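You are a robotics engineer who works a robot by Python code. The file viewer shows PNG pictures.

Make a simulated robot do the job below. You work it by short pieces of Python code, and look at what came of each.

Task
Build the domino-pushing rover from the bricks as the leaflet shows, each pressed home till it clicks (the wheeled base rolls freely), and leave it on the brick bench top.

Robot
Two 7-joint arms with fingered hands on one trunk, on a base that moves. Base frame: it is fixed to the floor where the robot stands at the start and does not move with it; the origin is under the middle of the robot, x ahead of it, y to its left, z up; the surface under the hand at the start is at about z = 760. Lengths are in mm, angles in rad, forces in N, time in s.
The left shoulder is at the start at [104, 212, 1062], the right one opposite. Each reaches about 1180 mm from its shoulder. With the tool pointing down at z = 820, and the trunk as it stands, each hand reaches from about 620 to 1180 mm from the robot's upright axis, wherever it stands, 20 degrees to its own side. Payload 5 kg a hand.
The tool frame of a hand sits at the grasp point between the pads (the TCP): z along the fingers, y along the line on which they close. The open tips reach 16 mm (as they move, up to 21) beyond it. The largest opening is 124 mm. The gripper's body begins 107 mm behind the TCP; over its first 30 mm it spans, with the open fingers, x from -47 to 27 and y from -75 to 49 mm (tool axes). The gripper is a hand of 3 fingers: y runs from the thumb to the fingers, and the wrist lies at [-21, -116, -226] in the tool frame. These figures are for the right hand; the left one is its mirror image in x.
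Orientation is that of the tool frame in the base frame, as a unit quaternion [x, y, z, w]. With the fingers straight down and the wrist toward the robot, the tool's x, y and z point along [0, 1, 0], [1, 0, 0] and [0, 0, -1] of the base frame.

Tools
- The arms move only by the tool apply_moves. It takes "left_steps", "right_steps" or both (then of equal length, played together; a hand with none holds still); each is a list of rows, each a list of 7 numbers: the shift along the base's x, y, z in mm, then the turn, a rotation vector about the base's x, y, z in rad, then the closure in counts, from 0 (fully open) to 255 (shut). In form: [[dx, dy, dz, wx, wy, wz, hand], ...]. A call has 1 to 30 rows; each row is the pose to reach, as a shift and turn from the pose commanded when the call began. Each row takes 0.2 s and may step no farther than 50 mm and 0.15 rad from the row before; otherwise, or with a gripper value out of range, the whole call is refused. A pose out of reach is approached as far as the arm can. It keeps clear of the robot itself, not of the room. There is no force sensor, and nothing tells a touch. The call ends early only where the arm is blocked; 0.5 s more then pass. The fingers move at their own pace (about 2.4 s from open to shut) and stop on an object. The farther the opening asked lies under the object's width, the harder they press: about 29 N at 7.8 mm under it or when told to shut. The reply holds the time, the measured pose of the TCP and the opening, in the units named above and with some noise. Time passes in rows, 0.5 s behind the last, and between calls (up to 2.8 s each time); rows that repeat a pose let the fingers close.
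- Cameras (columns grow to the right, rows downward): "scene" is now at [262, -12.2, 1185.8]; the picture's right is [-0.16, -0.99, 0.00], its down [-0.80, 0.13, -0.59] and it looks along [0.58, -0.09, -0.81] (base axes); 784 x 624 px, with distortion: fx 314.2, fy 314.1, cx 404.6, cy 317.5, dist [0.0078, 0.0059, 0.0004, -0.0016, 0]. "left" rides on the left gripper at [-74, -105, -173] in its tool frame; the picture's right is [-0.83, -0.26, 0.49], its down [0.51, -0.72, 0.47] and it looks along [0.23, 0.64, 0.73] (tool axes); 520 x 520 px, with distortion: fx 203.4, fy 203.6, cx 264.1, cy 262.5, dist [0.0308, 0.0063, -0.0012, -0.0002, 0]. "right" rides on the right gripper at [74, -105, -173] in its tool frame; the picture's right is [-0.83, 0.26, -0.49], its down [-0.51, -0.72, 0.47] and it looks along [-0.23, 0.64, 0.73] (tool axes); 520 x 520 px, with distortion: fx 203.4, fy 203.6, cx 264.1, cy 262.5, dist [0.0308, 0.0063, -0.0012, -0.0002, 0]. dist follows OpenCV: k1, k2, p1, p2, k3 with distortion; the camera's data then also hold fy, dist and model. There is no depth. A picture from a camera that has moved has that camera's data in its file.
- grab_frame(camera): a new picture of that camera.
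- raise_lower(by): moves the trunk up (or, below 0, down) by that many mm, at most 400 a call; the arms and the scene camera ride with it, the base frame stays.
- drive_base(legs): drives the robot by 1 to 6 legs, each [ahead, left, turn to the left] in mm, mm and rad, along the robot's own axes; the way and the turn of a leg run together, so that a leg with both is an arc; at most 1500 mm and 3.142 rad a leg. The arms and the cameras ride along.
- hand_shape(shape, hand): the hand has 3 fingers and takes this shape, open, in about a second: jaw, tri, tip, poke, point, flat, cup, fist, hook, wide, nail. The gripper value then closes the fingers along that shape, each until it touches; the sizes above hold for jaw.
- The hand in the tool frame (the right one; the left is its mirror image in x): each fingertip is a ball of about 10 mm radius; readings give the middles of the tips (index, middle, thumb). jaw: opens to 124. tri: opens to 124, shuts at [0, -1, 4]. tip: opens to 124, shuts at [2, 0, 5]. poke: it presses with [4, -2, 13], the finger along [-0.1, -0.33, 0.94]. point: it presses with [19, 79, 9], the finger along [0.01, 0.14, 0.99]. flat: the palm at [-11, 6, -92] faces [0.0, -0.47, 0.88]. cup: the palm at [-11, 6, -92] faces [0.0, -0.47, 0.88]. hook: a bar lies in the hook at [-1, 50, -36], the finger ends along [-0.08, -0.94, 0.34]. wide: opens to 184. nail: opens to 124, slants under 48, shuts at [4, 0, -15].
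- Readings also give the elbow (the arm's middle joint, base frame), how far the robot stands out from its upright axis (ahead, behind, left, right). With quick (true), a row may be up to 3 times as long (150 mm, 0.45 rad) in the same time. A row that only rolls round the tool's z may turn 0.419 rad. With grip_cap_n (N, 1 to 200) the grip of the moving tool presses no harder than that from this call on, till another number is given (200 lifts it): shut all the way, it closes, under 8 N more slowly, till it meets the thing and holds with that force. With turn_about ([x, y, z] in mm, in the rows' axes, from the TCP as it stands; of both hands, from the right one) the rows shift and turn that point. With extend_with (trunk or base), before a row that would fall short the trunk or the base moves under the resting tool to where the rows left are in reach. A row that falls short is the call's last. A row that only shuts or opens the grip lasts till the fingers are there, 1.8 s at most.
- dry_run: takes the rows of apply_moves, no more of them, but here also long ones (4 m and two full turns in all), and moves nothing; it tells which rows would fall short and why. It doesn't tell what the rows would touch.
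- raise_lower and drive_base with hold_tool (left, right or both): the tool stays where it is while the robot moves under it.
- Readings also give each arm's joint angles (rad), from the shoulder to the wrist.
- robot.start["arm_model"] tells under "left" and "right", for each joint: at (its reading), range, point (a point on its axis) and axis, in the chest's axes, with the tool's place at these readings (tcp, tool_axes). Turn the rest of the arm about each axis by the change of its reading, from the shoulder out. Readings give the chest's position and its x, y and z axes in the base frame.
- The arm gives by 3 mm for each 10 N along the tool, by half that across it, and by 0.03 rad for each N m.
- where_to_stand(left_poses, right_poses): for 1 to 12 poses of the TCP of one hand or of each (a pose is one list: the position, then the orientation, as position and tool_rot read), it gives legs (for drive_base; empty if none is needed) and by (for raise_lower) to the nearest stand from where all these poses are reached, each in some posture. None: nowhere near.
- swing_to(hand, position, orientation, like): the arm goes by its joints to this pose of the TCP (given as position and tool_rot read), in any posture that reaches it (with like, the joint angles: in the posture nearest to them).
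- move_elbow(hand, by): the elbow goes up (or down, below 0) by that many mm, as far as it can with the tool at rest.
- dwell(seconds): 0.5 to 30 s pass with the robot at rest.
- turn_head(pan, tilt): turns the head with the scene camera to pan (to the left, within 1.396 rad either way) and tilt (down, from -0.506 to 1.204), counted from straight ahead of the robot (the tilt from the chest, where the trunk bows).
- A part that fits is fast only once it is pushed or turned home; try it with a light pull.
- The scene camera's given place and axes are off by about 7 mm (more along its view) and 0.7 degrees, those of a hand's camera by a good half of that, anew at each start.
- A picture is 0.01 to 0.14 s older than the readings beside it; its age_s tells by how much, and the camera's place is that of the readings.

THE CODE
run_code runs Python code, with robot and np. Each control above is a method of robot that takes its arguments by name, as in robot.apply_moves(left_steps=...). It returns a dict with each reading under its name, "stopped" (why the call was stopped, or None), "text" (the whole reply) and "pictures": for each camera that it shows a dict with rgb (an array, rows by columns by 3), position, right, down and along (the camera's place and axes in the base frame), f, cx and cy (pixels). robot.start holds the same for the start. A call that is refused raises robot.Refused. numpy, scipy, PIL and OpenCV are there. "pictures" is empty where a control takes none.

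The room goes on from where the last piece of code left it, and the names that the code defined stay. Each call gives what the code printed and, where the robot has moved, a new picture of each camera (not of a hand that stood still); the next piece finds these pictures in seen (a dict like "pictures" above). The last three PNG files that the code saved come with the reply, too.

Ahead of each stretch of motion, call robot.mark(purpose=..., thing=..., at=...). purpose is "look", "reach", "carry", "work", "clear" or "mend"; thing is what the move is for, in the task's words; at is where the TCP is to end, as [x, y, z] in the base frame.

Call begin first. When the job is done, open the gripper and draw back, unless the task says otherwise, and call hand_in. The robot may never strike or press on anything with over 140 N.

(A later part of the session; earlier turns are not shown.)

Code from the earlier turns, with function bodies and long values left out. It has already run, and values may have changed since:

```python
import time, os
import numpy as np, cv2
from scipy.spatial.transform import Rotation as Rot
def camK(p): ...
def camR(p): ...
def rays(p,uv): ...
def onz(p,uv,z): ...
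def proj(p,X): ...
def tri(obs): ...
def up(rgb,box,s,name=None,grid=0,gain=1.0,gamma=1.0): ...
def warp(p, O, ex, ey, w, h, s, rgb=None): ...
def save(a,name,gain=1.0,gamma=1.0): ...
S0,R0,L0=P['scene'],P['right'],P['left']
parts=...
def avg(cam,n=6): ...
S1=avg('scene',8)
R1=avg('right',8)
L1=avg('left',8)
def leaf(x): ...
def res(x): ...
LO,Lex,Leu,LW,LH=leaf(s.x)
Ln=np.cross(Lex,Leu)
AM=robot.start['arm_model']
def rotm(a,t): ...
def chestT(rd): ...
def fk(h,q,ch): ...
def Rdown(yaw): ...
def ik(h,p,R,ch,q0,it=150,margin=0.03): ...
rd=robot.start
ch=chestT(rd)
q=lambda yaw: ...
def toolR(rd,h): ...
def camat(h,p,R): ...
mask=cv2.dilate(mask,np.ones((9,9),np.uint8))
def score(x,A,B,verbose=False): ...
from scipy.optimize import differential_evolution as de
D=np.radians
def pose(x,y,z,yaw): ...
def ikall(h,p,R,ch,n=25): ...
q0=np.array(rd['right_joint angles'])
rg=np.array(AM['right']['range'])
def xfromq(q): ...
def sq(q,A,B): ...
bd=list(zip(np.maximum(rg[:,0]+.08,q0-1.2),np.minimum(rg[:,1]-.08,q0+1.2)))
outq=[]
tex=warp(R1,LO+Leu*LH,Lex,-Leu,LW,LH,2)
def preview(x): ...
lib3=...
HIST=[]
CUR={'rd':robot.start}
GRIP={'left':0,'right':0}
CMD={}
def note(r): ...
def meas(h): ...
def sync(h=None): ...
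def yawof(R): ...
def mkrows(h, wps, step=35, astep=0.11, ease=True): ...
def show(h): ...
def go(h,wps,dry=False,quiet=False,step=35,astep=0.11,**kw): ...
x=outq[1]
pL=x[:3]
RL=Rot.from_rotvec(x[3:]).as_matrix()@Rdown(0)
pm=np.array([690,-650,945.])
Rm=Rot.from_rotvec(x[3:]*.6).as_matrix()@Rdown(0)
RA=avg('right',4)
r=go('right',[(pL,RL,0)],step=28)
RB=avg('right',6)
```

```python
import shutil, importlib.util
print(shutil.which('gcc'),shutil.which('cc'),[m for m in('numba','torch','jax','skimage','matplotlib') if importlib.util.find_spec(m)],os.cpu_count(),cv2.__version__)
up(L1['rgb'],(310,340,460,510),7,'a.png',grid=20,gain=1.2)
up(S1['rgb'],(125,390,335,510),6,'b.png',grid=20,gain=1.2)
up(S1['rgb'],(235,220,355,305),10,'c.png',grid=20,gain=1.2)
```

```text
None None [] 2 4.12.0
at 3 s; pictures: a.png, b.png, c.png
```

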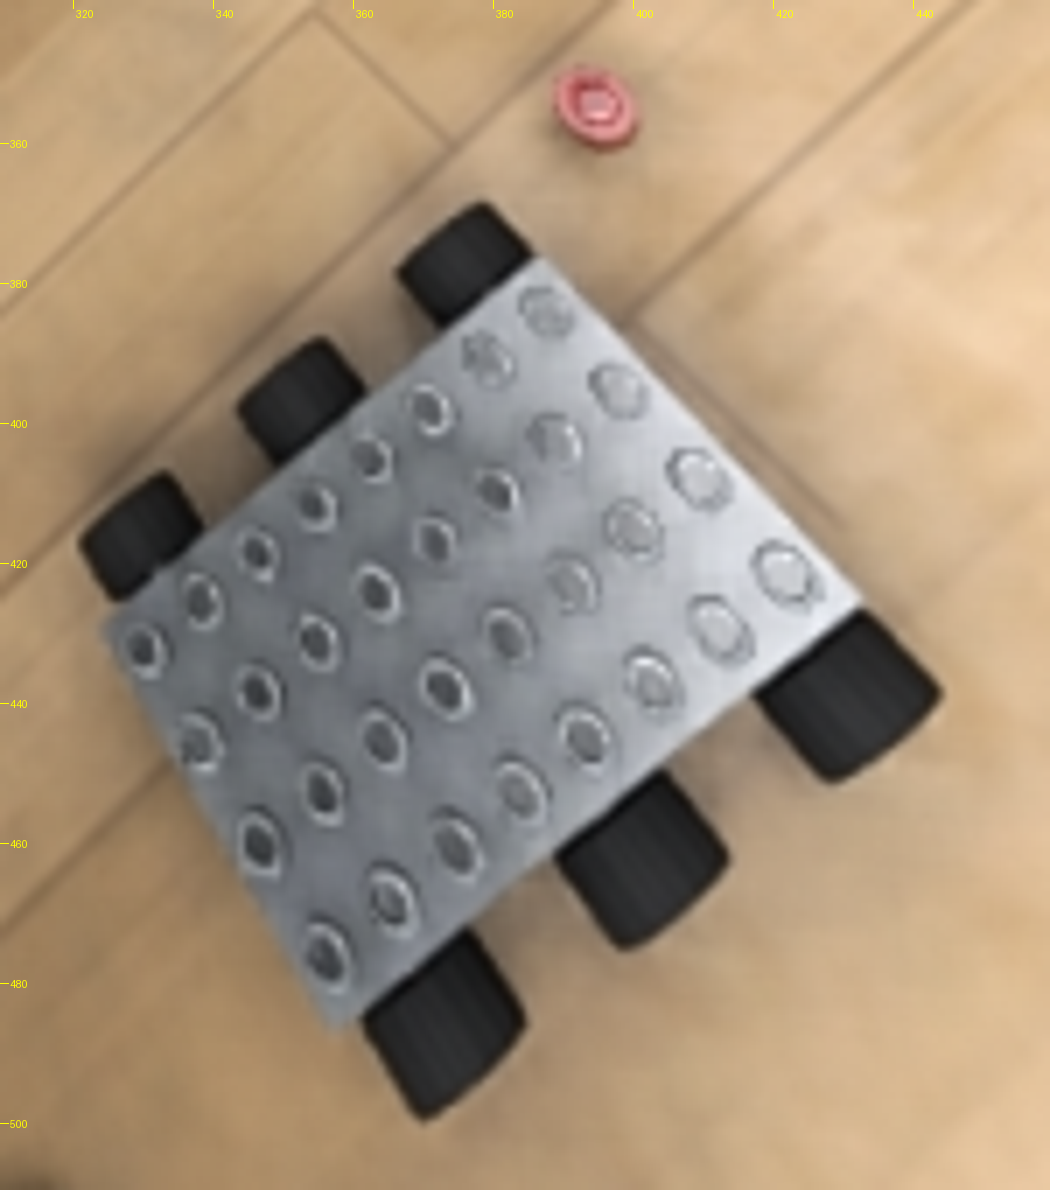

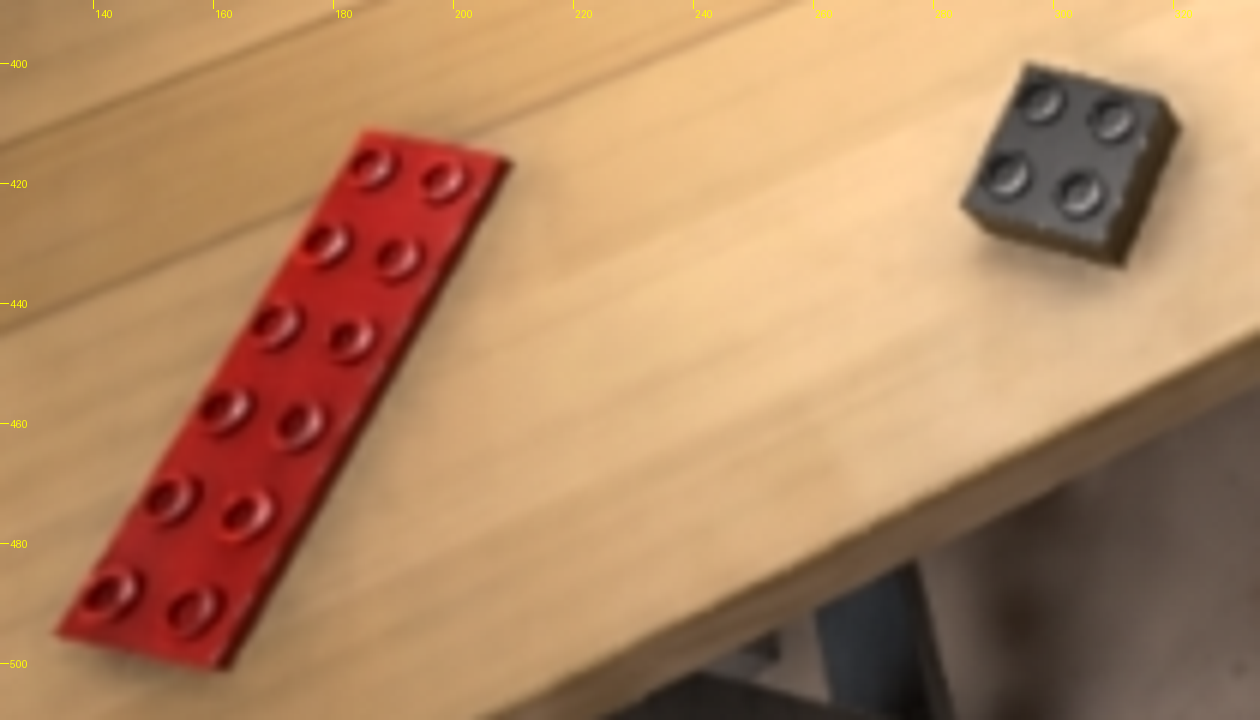

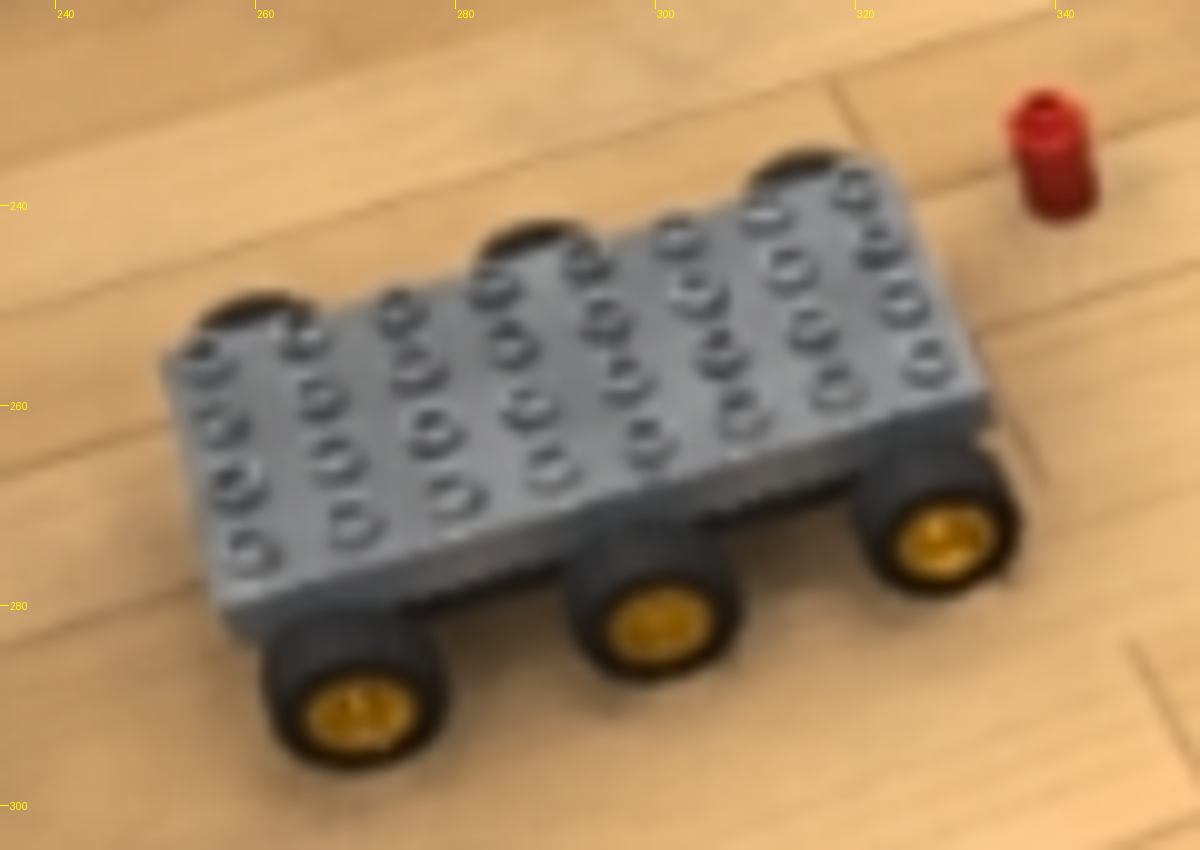

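```python
cs=[((322.5,234.3),(386.3,376)),((333.3,258),(433,425.5)),((256,279.5),(357.3,486.5)),((250,255),(324,428.3))]
C=[]
for a,b in cs:
    X,e=tri([(S1,a),(L1,b)]);C.append(X);print(X,e)
C=np.array(C);print([np.linalg.norm(C[i]-C[(i+1)%4]).round(1) for i in range(4)],C.mean(0),np.degrees(np.arctan2(*((C[0]+C[1]-C[2]-C[3])[1::-1]))))
for nm,p,uv in(('red',S1,[(184.5,410.7),(207,415),(161.5,499.5),(133.5,495)]),):
    for z in(766,772,778):
        X=onz(p,uv,z);print(z,[np.linalg.norm(X[i]-X[(i+1)%4]).round(1) for i in range(4)])
print(tri([(S1,(340.3,240)),(L1,(395,355.5))]))
S2=avg('scene',2)
for p in (S1,S2): print({k:v for k,v in p.items() if k in('position','right','down','along')})
for p,r in((R0,robot.start),(RA,HIST[0]),(RB,HIST[1])):
    R=toolR(r,'right'); pf,Rf,_,_=fk('right',r['right_joint angles'],chestT(r))
    print(R.T@(p['position']-np.array(r['right_position'])),Rf.T@(p['position']-pf),np.round(camR(p)@R*1000).ravel(),np.round(camR(p)@Rf*1000).ravel())
```

```text
[747.96  63.26 802.14] [array([ 1.2, -0.2]), array([-1.3,  0.8])]
[688.12  46.43 796.05] [array([ 1. , -0.2]), array([-1.3,  0.7])]
[655.83 170.52 795.33] [array([ 4. , -0.1]), array([-3.9,  2.7])]
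[716.38 186.33 796.52] [array([4.2, 0. ]), array([-3.7,  2.4])]
[np.float64(62.5), np.float64(128.2), np.float64(62.6), np.float64(127.2)] [702.07 116.63 797.51] -75.51194622176706
766 [np.float64(32.7), np.float64(98.3), np.float64(34.2), np.float64(99.6)]
772 [np.float64(32.2), np.float64(96.9), np.float64(33.7), np.float64(98.2)]
778 [np.float64(31.7), np.float64(95.5), np.float64(33.2), np.float64(96.8)]
(array([771.26,  35.43, 765.73]), [array([ 1.2, -0.3]), array([-1.3,  0.8])])
{'position': array([ 262. ,  -12.2, 1185.8]), 'right': array([-0.16, -0.99,  0.  ]), 'down': array([-0.8 ,  0.13, -0.59]), 'along': array([ 0.58, -0.09, -0.81])}
{'position': array([ 261.5,  -12.3, 1187.6]), 'right': array([-0.16, -0.99, -0.  ]), 'down': array([-0.8 ,  0.13, -0.59]), 'along': array([ 0.58, -0.09, -0.81])}
[  74.45 -105.15 -173.95] [  75.08 -104.88 -173.1 ] [-829.  261. -495. -508. -722.  470. -235.  641.  731.] [-829.  262. -494. -508. -722.  469. -234.  640.  732.]
[  73.54 -104.22 -172.24] [  73.47 -105.28 -171.68] [-830.  262. -492. -507. -720.  473. -230.  642.  731.] [-831.  263. -491. -507. -721.  472. -230.  641.  733.]
[  75.31 -102.83 -173.09] [  74.7  -103.04 -173.13] [-831.  257. -493. -504. -722.  474. -234.  642.  730.] [-831.  259. -493. -506. -722.  473. -233.  642.  730.]
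at 3 s; pictures: none, as the robot has not moved
```

```python
def gray(p): return cv2.cvtColor(np.clip(p['rgb'],0,255).astype(np.uint8),cv2.COLOR_RGB2GRAY)
def track(pa,pb,uv):
    ga,gb=gray(pa),gray(pb); gb=np.clip(gb*(np.median(ga)/np.median(gb)),0,255).astype(np.uint8)
    n,st,er=cv2.calcOpticalFlowPyrLK(ga,gb,np.float32(uv).reshape(-1,1,2),None,winSize=(25,25),maxLevel=1); return n.reshape(-1,2)
uv=np.array([parts[k] for k in('red26','dg22','green24a','teal','gslope','w44a','greenpl','green24b')],float)
print(np.c_[track(S1,S2,uv)-uv, proj(S2,onz(S1,uv,775))-uv])
L2=avg('left',3)
uv=np.array([(400,212),(463,152),(434,305),(310,310),(238,442),(380,430)],float)
print(np.c_[track(L1,L2,uv)-uv, proj(L2,onz(L1,uv,775))-uv]); print(L1['position'],L2['position'])
for p in (S1,S2,L1,L2): print(p['f'],p['cx'],p['cy'],p['dist'])
```

```text
[[ 0.81 -0.09  0.97 -0.07]
 [ 0.3   0.06  0.33  0.1 ]
 [-0.26  0.34 -0.15  0.31]
 [-0.29  0.47 -0.19  0.48]
 [ 0.85  0.56  1.02  0.33]
 [ 0.37  0.58  0.39  0.62]
 [-0.08  0.6  -0.02  0.59]
 [-0.28  0.59 -0.19  0.61]]
[[-0.19 -0.11 -0.12 -0.1 ]
 [-0.1  -0.08 -0.1  -0.14]
 [-0.26 -0.13 -0.14 -0.07]
 [-0.17 -0.01 -0.14 -0.05]
 [-0.17 -0.11 -0.16 -0.  ]
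 [-0.19 -0.08 -0.17 -0.03]]
[ 719.9   54.9 1188.7] [ 719.9   54.7 1188.4]
314.2 404.6 317.5 [ 0.01  0.01  0.   -0.    0.  ]
314.2 404.6 317.5 [ 0.01  0.01  0.   -0.    0.  ]
203.4 264.1 262.5 [ 0.03  0.01 -0.   -0.    0.  ]
203.4 264.1 262.5 [ 0.03  0.01 -0.   -0.    0.  ]
at 3 s; pictures: none, as the robot has not moved
```

```python
for r in [robot.start]+HIST:
    for h in('left','right'):
        if h in r['pictures']:
            p=r['pictures'][h];R=toolR(r,h);print(h,r['t'],p['age_s'],p['position'],R.T@(p['position']-np.array(r[h+'_position'])))
print(RA['position'],RB['position'],RA['psd'],RB['psd'],RB['age_s'])
f=robot.grab_frame(camera='right');print(f['text'],f['taken'],f['pictures']['right']['position'])
print(seen['right']['position'])
```

```text
left 0.0 0.026 [ 719.9   54.9 1188.7] [ -75.  -104.7 -175.5]
right 0.0 0.036 [ 529.7 -440.7 1211.3] [  74.45 -105.15 -173.95]
[ 567.  -573.6 1103.5] [ 563.8 -607.5  985.5] [0. 0. 0.] [0. 0. 0.] 0.045
taken  [ 563.8 -607.5  985.5]
[ 563.8 -607.5  985.5]
at 3 s; pictures: none, as the robot has not moved
```

```python
print(onz(R0,[(405,500),(372,392)],0),onz(S1,[(297,528),(190,527),(578,368),(745,278)],0))
robot.mark(purpose='reach',thing='green 2x4 brick',at=[1087,-317,780])
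r=note(robot.raise_lower(by=200,hold_tool='left')); print(r['text']); sync()
```

```text
[[  551.78 -2181.85     0.  ]
 [ 1042.61 -1987.64     0.  ]] [[  359.27   311.55     0.  ]
 [  417.05   638.18     0.  ]
 [  738.57  -819.2      0.  ]
 [ 1082.88 -1883.5      0.  ]]
t: 6.5
left_position: [824.1, 128.4, 1012.6]
left_tool_rot: [0.707, 0.707, 0.0, -0.001]
left_width: 123.7
left_shape: jaw
left_fingertips: [[-8.5, 71.3, 4.1], [15.9, 70.7, 5.1], [-0.2, -71.3, 2.7]]
left_joint angles: [1.346, 0.443, -0.611, 1.758, 0.506, -1.696, 0.635]
left_elbow: [429.8, 399.1, 999.0]
right_position: [693.1, -691.9, 1038.7]
right_tool_rot: [0.741, 0.661, 0.089, 0.075]
right_width: 123.7
right_shape: jaw
right_fingertips: [[9.5, 70.7, 4.1], [-16.6, 72.1, 5.6], [-0.1, -72.1, 2.1]]
right_joint angles: [0.227, 1.412, 0.333, 1.669, -1.85, 0.82, -2.925]
right_elbow: [86.2, -688.3, 1183.5]
trunk travel left (down, up): [-450.0, 113.0]
robot x, y, heading: [0.0, -0.6, -0.001]
stands out: [920.0, 260.0, 491.0, 794.0]
chest position: [50.4, -1.3, 1262.3]
chest axes: [[0.8991, 0.0, -0.4377], [0.0, 1.0, 0.0], [0.4377, 0.0, 0.8991]]
head pan, tilt: [-0.157, 0.946]
at 7 s; pictures: scene, right
```

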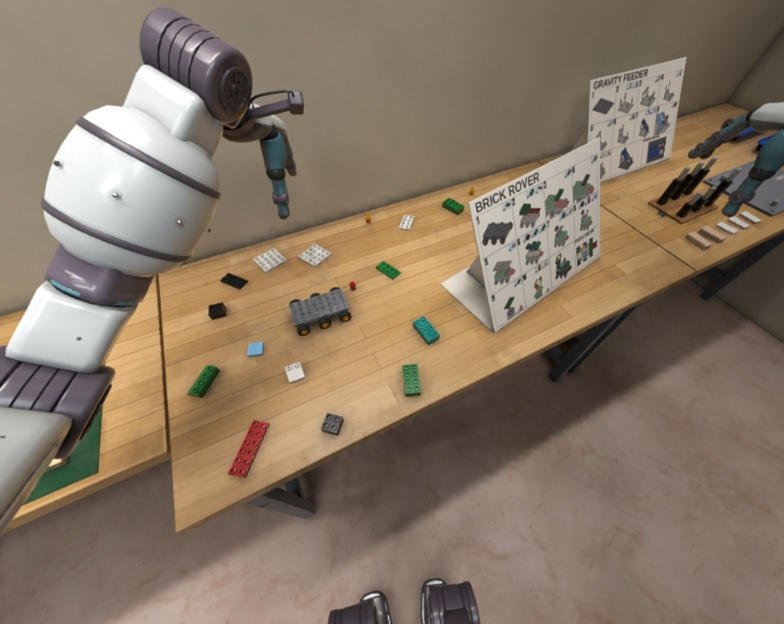

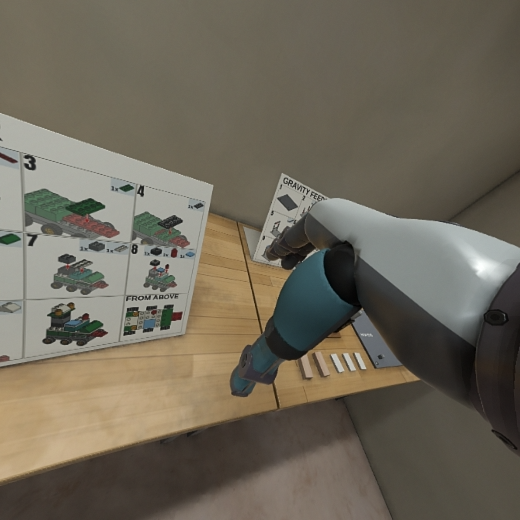

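```python
S3=avg('scene',4); RC=avg('right',3); rd=CUR['rd']; ch=chestT(rd); print(S3['position'])
d=rays(S3,[(42,205),(75,120),(219,190),(140,278),(190,255),(55,245),(200,145)])
a=np.linalg.lstsq(d,np.ones(len(d)),rcond=None)[0]; ca=1/np.linalg.norm(a); a*=ca; print(np.degrees(np.arccos(d@a)))
p,R,pts,axs=fk('left',rd['left_joint angles'],ch); print(pts)
# closest point of ray to forearm axis
A=np.c_[a,-axs[4]]; t=np.linalg.lstsq(A,pts[5]-S3['position'],rcond=None)[0]; B=S3['position']+a*t[0]; print(B,t,t[0]*np.sqrt(1-ca*ca),np.linalg.norm(B-pts[3]),np.linalg.norm(B-pts[5]),np.linalg.norm(pts[5]+axs[4]*t[1]-B))
print('feet',onz(S3,[(372,592),(434,579)],60),'knee',onz(S3,[(345,608),(450,584)],480))
print('bench edge',onz(S3,[(176,531),(697,271),(159,275),(540,162)],765))
save(warp(S3,[1300,650,772],[0,-1,0],[-1,0,0],1400,1050,1.0),'c.png')
up(RC['rgb'],(0,100,300,400),3,'a.png')
```

```text
[ 207.   -12.2 1392.3]
[ 8.94  9.23  9.36 10.47  8.52 10.51 10.74]
[[  68.38  126.6  1253.55]
 [  68.38  210.4  1253.55]
 [ 169.35  271.92 1172.24]
 [ 430.35  396.87  999.83]
 [ 539.34  325.34 1065.14]
 [ 708.04  148.4  1239.58]
 [ 741.2   148.36 1195.66]]
[ 611.38  261.07 1152.97] [543.57 170.99] 91.7033667423617 273.24332797540126 171.8735857520893 17.437897527056307
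feet [[107.02 107.54  60.  ]
 [106.45 -94.19  60.  ]] knee [[ 122.63  128.8   480.  ]
 [ 124.48 -101.51  480.  ]]
bench edge [[ 287.18  352.71  765.  ]
 [ 684.55 -897.46  765.  ]
 [ 897.49  549.5   765.  ]
 [1296.57 -707.94  765.  ]]
at 7 s; pictures: c.png, a.png
```

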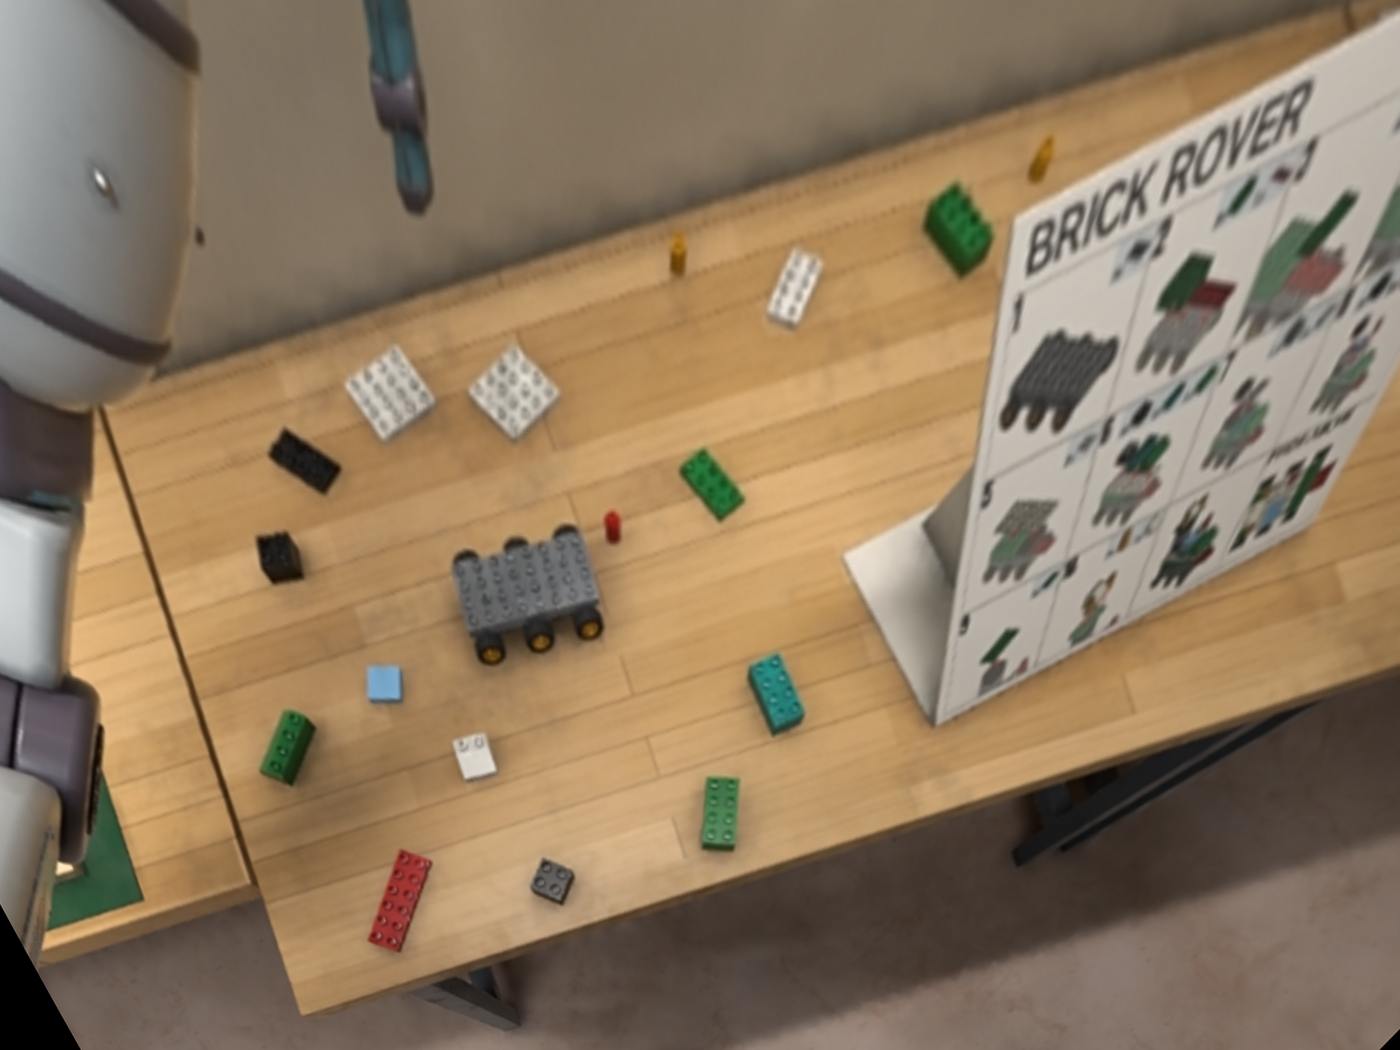

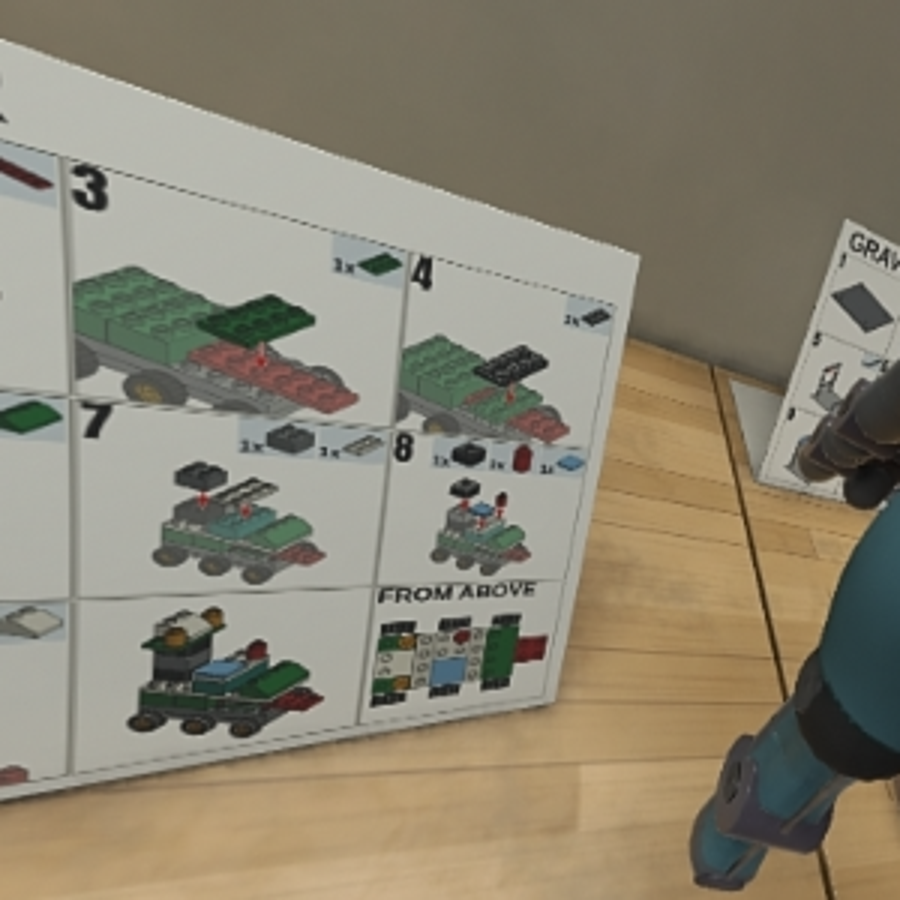

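```python
lib4=r'''
NB=np.array([0.953,0.303,0]); NB/=np.linalg.norm(NB); LB=np.array([-NB[1],NB[0],0]); WALL=1021.; ZT=765.
def standT(bx,by,th,dz=200):
    # chest pose for a stand; interpolated from measured trunk heights
    f=dz/200.; pitch=0.6525+(0.453-0.6525)*f; c=np.array([89.2+(50.4-89.2)*f,0,1074+188.3*f])
    Rz=rotm([0,0,1],th); return Rz@rotm([0,1,0],pitch), Rz@c+np.array([bx,by,0])
def swivel(pts,h='left'):
    S,E,W=pts[1],pts[3],pts[5]; a=(W-S)/np.linalg.norm(W-S); dn=np.array([0,0,-1.]); dn=dn-a*(a@dn); dn/=np.linalg.norm(dn)
    o=np.cross(a,dn)*(1 if h=='left' else -1); return np.degrees(np.arctan2((E-S)@o,(E-S)@dn))
def ik2(h,p,R,ch,q0,sw):
    q,ok=ik(h,np.array(p,float),R,ch,q0,it=60)
    if not ok: return q,False
    rg=np.array(AM[h]['range'])
    for k in range(25):
        pp,RR,pts,axs=fk(h,q,ch); s0=swivel(pts,h)
        if abs(s0-sw)<2:break
        J=np.r_[np.cross(axs,pp-pts).T,300*axs.T]; n=np.linalg.svd(J)[2][-1]
        ds=(swivel(fk(h,q+n*.01,ch)[2],h)-s0)/.01
        if abs(ds)<1:break
        q2=q+n*np.clip((sw-s0)/ds,-.25,.25)
        if (q2<rg[:,0]+.03).any() or (q2>rg[:,1]-.03).any():break
        q2,ok=ik(h,np.array(p,float),R,ch,q2,it=10)
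        if not ok:break
        q=q2
    return q,True
HANDS=np.array([[0,45,0,14],[0,-40,0,14],[-4,60,-45,22],[-4,45,-85,32],[0,-55,-40,18],[0,-35,-90,32],[-10,-15,-130,45],[-15,-60,-170,42],[74,-105,-173,25],[40,-125,-200,20]],float)
def spheres(h,q,ch):
    p,R,pts,axs=fk(h,q,ch); S,E,W=pts[1],pts[3],pts[5]; u=(E-W)/np.linalg.norm(E-W)
    sp=[np.r_[S+(E-S)*t,68] for t in(.3,.55,.8,1)]+[np.r_[W+u*d,r] for d,r in((0,58),(70,55),(172,97),(280,58),(360,60))]
    Hh=HANDS.copy()
    if h=='left':Hh[:,0]*=-1
    return np.r_[np.array(sp),np.c_[p+Hh[:,:3]@R.T,Hh[:,3]]]
def dleaf(X):
    Y=X-LO; a=Y@Lex;b=Y@Leu;c=Y@Ln
    d1=np.sqrt((a-np.clip(a,0,LW))**2+(b-np.clip(b,0,LH))**2+c**2)
    # the rest behind it
    nb=np.array([-Lex[1],Lex[0],0]); v=Y@nb; z=Y[:,2]
    d2=np.sqrt((a-np.clip(a,50,LW-50))**2+(v-np.clip(v,0,170))**2+(z-np.clip(z,0,170))**2)
    return np.minimum(d1,d2)
def clear(h,q,ch):
    s=spheres(h,q,ch); return (dleaf(s[:,:3])-s[:,3]).min(),(WALL-s[:,:3]@NB-s[:,3]).min(),(s[:9,2]-ZT-s[:9,3]).min()
'''
open('lib4.py','w').write(lib4); exec(lib4)
qL=np.array(rd['left_joint angles']); print(swivel(pts))
T={'g24b':((1072,-310,778),-50),'grey':((1008,-388,778),-55),'y2':((1135,-392,778),-45),'w24':((1012,-146,775),-25),'hid':((1050,-540,775),-50),'rov-76':((690,165,815),-76),'rov14':((702,117,850),14)}
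for nb_,lb_,th in((170,-150,-.3),(170,-100,-.5),(170,-50,-.7),(120,-100,-.5),(170,-250,-.3),(170,-250,0),(200,-200,-.5)):
    b=NB*nb_+LB*lb_; c=standT(b[0],b[1],th); print('stand',b[:2],th)
    for k,(p,yw) in T.items():
        q,ok=ik2('left',p,Rdown(D(yw)),c,qL,55)
        print('   ',k,ok,q,'sw %.0f'%swivel(fk('left',q,c)[2]),np.round(clear('left',q,c)))
```

```text
41.84855583018941
stand [207.46 -91.44] -0.3
    g24b True [ 1.35  0.4  -0.94  1.28  0.84 -1.01  0.08] sw 55 [139.  41. 135.]
    grey True [ 1.35  0.32 -1.    1.33  0.79 -1.04  0.15] sw 54 [ 55. 128. 132.]
    y2 True [ 1.51  0.18 -1.01  0.87  0.85 -0.91  0.08] sw 55 [128.   2. 154.]
    w24 True [ 1.07  0.65 -0.75  1.72  0.53 -1.2   0.59] sw 55 [135.  32. 112.]
    hid True [ 1.54 -0.03 -1.11  0.77  0.8  -0.88  0.17] sw 55 [ 14. 131. 156.]
    rov-76 True [-0.08  0.7   0.5   2.28  1.36 -1.44 -0.84] sw 56 [333. 227.  99.]
    rov14 False [ 0.22  1.2  -0.22  2.48  0.42 -1.53  1.45] sw 80 [224. 190. 201.]
stand [192.31 -43.79] -0.5
    g24b True [ 1.28  0.54 -0.81  1.31  0.81 -1.02  0.14] sw 55 [139.  41. 134.]
    grey True [ 1.3   0.46 -0.9   1.36  0.77 -1.04  0.2 ] sw 55 [ 55. 128. 132.]
    y2 True [ 1.47  0.34 -0.92  0.91  0.82 -0.92  0.14] sw 55 [135.   2. 152.]
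    w24 True [ 0.93  0.74 -0.56  1.75  0.5  -1.22  0.64] sw 55 [135.  32. 110.]
    hid True [ 1.53  0.12 -1.03  0.79  0.77 -0.89  0.22] sw 55 [ 14. 131. 155.]
    rov-76 True [-0.21  0.55  0.69  2.34  1.32 -1.45 -0.81] sw 55 [333. 227.  92.]
    rov14 False [-0.07  1.25  0.02  2.48  0.44 -1.54  1.62] sw 86 [218. 181. 211.]
stand [177.16   3.86] -0.7
    g24b True [ 1.18  0.67 -0.66  1.33  0.78 -1.03  0.18] sw 55 [139.  41. 133.]
    grey True [ 1.23  0.59 -0.76  1.37  0.75 -1.05  0.24] sw 55 [ 55. 123. 132.]
    y2 True [ 1.41  0.49 -0.78  0.93  0.78 -0.94  0.17] sw 54 [138.   2. 149.]
    w24 True [ 0.75  0.81 -0.33  1.77  0.48 -1.24  0.67] sw 55 [135.  32. 108.]
    hid True [ 1.51  0.28 -0.94  0.79  0.76 -0.89  0.25] sw 55 [ 14. 131. 155.]
    rov-76 True [-0.3   0.41  0.84  2.37  1.3  -1.44 -0.78] sw 55 [333. 227.  91.]
    rov14 False [-0.32  1.12  0.3   2.48  0.43 -1.61  1.63] sw 84 [211. 176. 201.]
stand [144.66 -58.94] -0.5
    g24b True [ 1.33  0.52 -0.81  1.16  0.88 -0.98  0.02] sw 55 [136.  41. 140.]
    grey True [ 1.34  0.45 -0.88  1.23  0.84 -1.    0.09] sw 55 [ 55. 128. 137.]
    y2 True [ 1.54  0.29 -0.92  0.68  0.93 -0.85 -0.03] sw 55 [114.   2. 162.]
    w24 True [ 0.98  0.74 -0.55  1.64  0.55 -1.17  0.56] sw 55 [135.  32. 119.]
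    hid True [ 1.59  0.08 -1.01  0.56  0.89 -0.82  0.04] sw 55 [  5. 131. 166.]
    rov-76 True [-0.14  0.63  0.68  2.23  1.36 -1.44 -0.82] sw 55 [333. 227.  95.]
    rov14 False [-0.16  1.13  0.21  2.48  0.41 -1.54  1.47] sw 80 [225. 208. 206.]
stand [ 237.76 -186.74] -0.3
    g24b True [ 1.21  0.56 -0.82  1.5   0.85 -1.06  0.06] sw 55 [139.  41. 127.]
    grey True [ 1.23  0.5  -0.92  1.57  0.8  -1.08  0.14] sw 55 [ 55. 128. 124.]
    y2 True [ 1.37  0.38 -0.92  1.2   0.81 -1.    0.12] sw 54 [130.   2. 138.]
    w24 True [ 0.85  0.75 -0.52  1.85  0.57 -1.2   0.48] sw 54 [135.  32.  98.]
    hid True [ 1.41  0.21 -1.07  1.19  0.73 -1.    0.27] sw 55 [ 14. 131. 137.]
    rov-76 True [-0.18  0.6   0.75  2.21  1.46 -1.58 -1.05] sw 55 [333. 227.  96.]
    rov14 False [-0.47  0.94  0.54  2.48  0.5  -1.26  1.07] sw 80 [253. 190. 198.]
stand [ 237.76 -186.74] 0
    g24b True [ 1.39  0.23 -1.06  1.26  0.91 -1.01 -0.04] sw 54 [129.  41. 135.]
    grey True [ 1.37  0.17 -1.12  1.35  0.85 -1.04  0.04] sw 53 [ 55. 128. 131.]
    y2 True [ 1.51 -0.   -1.12  0.88  0.92 -0.91 -0.02] sw 55 [116.   2. 153.]
    w24 True [ 1.18  0.52 -0.92  1.68  0.6  -1.16  0.45] sw 54 [135.  32. 113.]
    hid True [ 1.5  -0.18 -1.22  0.87  0.83 -0.9   0.11] sw 55 [ 14. 131. 151.]
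    rov-76 True [ 0.21  0.82  0.21  2.15  1.43 -1.51 -0.97] sw 55 [333. 227.  99.]
    rov14 False [ 0.34  1.1  -0.27  2.48  0.43 -1.45  1.14] sw 72 [234. 215. 190.]
stand [ 251.2 -130. ] -0.5
    g24b True [ 1.07  0.68 -0.67  1.61  0.77 -1.09  0.18] sw 55 [139.  41. 123.]
    grey True [ 1.12  0.62 -0.79  1.66  0.72 -1.11  0.26] sw 55 [ 55. 117. 118.]
    y2 True [ 1.27  0.54 -0.81  1.32  0.74 -1.04  0.25] sw 55 [147.   2. 134.]
    w24 True [ 0.63  0.81 -0.31  1.96  0.5  -1.24  0.58] sw 55 [135.  32.  94.]
    hid True [ 1.36  0.36 -0.98  1.28  0.66 -1.04  0.39] sw 55 [ 14. 131. 133.]
    rov-76 True [-0.31  0.37  0.93  2.33  1.43 -1.58 -1.04] sw 55 [333. 227.  92.]
    rov14 False [-0.67  0.79  0.67  2.48  0.5  -1.17  1.12] sw 85 [276. 163. 194.]
at 7 s; pictures: none, as the robot has not moved
```

```python
def leg_to(x,y,th):
    x0,y0,t0=CUR['rd']['robot x, y, heading']; d=rotm([0,0,1],-t0)[:2,:2]@np.array([x-x0,y-y0]); a=th-t0
    V=np.eye(2) if abs(a)<1e-4 else np.array([[np.sin(a)/a,-(1-np.cos(a))/a],[(1-np.cos(a))/a,np.sin(a)/a]])
    return [float(v) for v in np.r_[np.linalg.solve(V,d),a]]
lg=leg_to(145,-59,-0.45); print(lg)
r=note(robot.drive_base(legs=[lg])); print(r['text'])
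r=note(robot.turn_head(pan=0.55,tilt=0.9)); sync(); show('left'); print(r['head pan, tilt'])
```

```text
[155.69134861326057, -24.70738366455638, -0.449]
t: 8.4
left_position: [941.3, -298.1, 1015.5]
left_tool_rot: [0.846, 0.533, 0.0, -0.001]
left_width: 123.7
left_shape: jaw
left_fingertips: [[-8.5, 71.3, 4.1], [15.9, 70.7, 5.1], [-0.2, -71.3, 2.7]]
left_joint angles: [1.346, 0.443, -0.611, 1.758, 0.506, -1.696, 0.635]
left_elbow: [704.9, 113.1, 999.2]
right_position: [469.5, -979.4, 1041.0]
right_tool_rot: [0.869, 0.481, 0.069, 0.093]
right_width: 123.7
right_shape: jaw
right_fingertips: [[9.5, 70.7, 4.1], [-16.6, 72.1, 5.6], [-0.1, -72.1, 2.1]]
right_joint angles: [0.227, 1.412, 0.335, 1.67, -1.85, 0.82, -2.925]
right_elbow: [-74.8, -713.7, 1183.2]
trunk travel left (down, up): [-447.0, 116.0]
robot x, y, heading: [141.7, -56.0, -0.445]
stands out: [918.0, 260.0, 492.0, 793.0]
chest position: [189.3, -77.9, 1261.0]
chest axes: [[0.8108, -0.3901, -0.4363], [0.4332, 0.9013, -0.0009], [0.3936, -0.1883, 0.8998]]
head pan, tilt: [-0.157, 0.946]
left t 9.8 pos [ 942.7 -299.2 1014.4] err [0. 0. 0.] yaw -25.7 rerr(deg) [0. 0. 0.] w 123.7 q [ 1.35  0.44 -0.61  1.76  0.51 -1.7   0.64] elb [704.3, 113.6, 1003.7] tips [[-8.5, 71.3, 4.1], [15.9, 70.7, 5.1], [-0.2, -71.3, 2.7]]
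[0.55, 0.901]
at 10 s; pictures: scene, right, left
```

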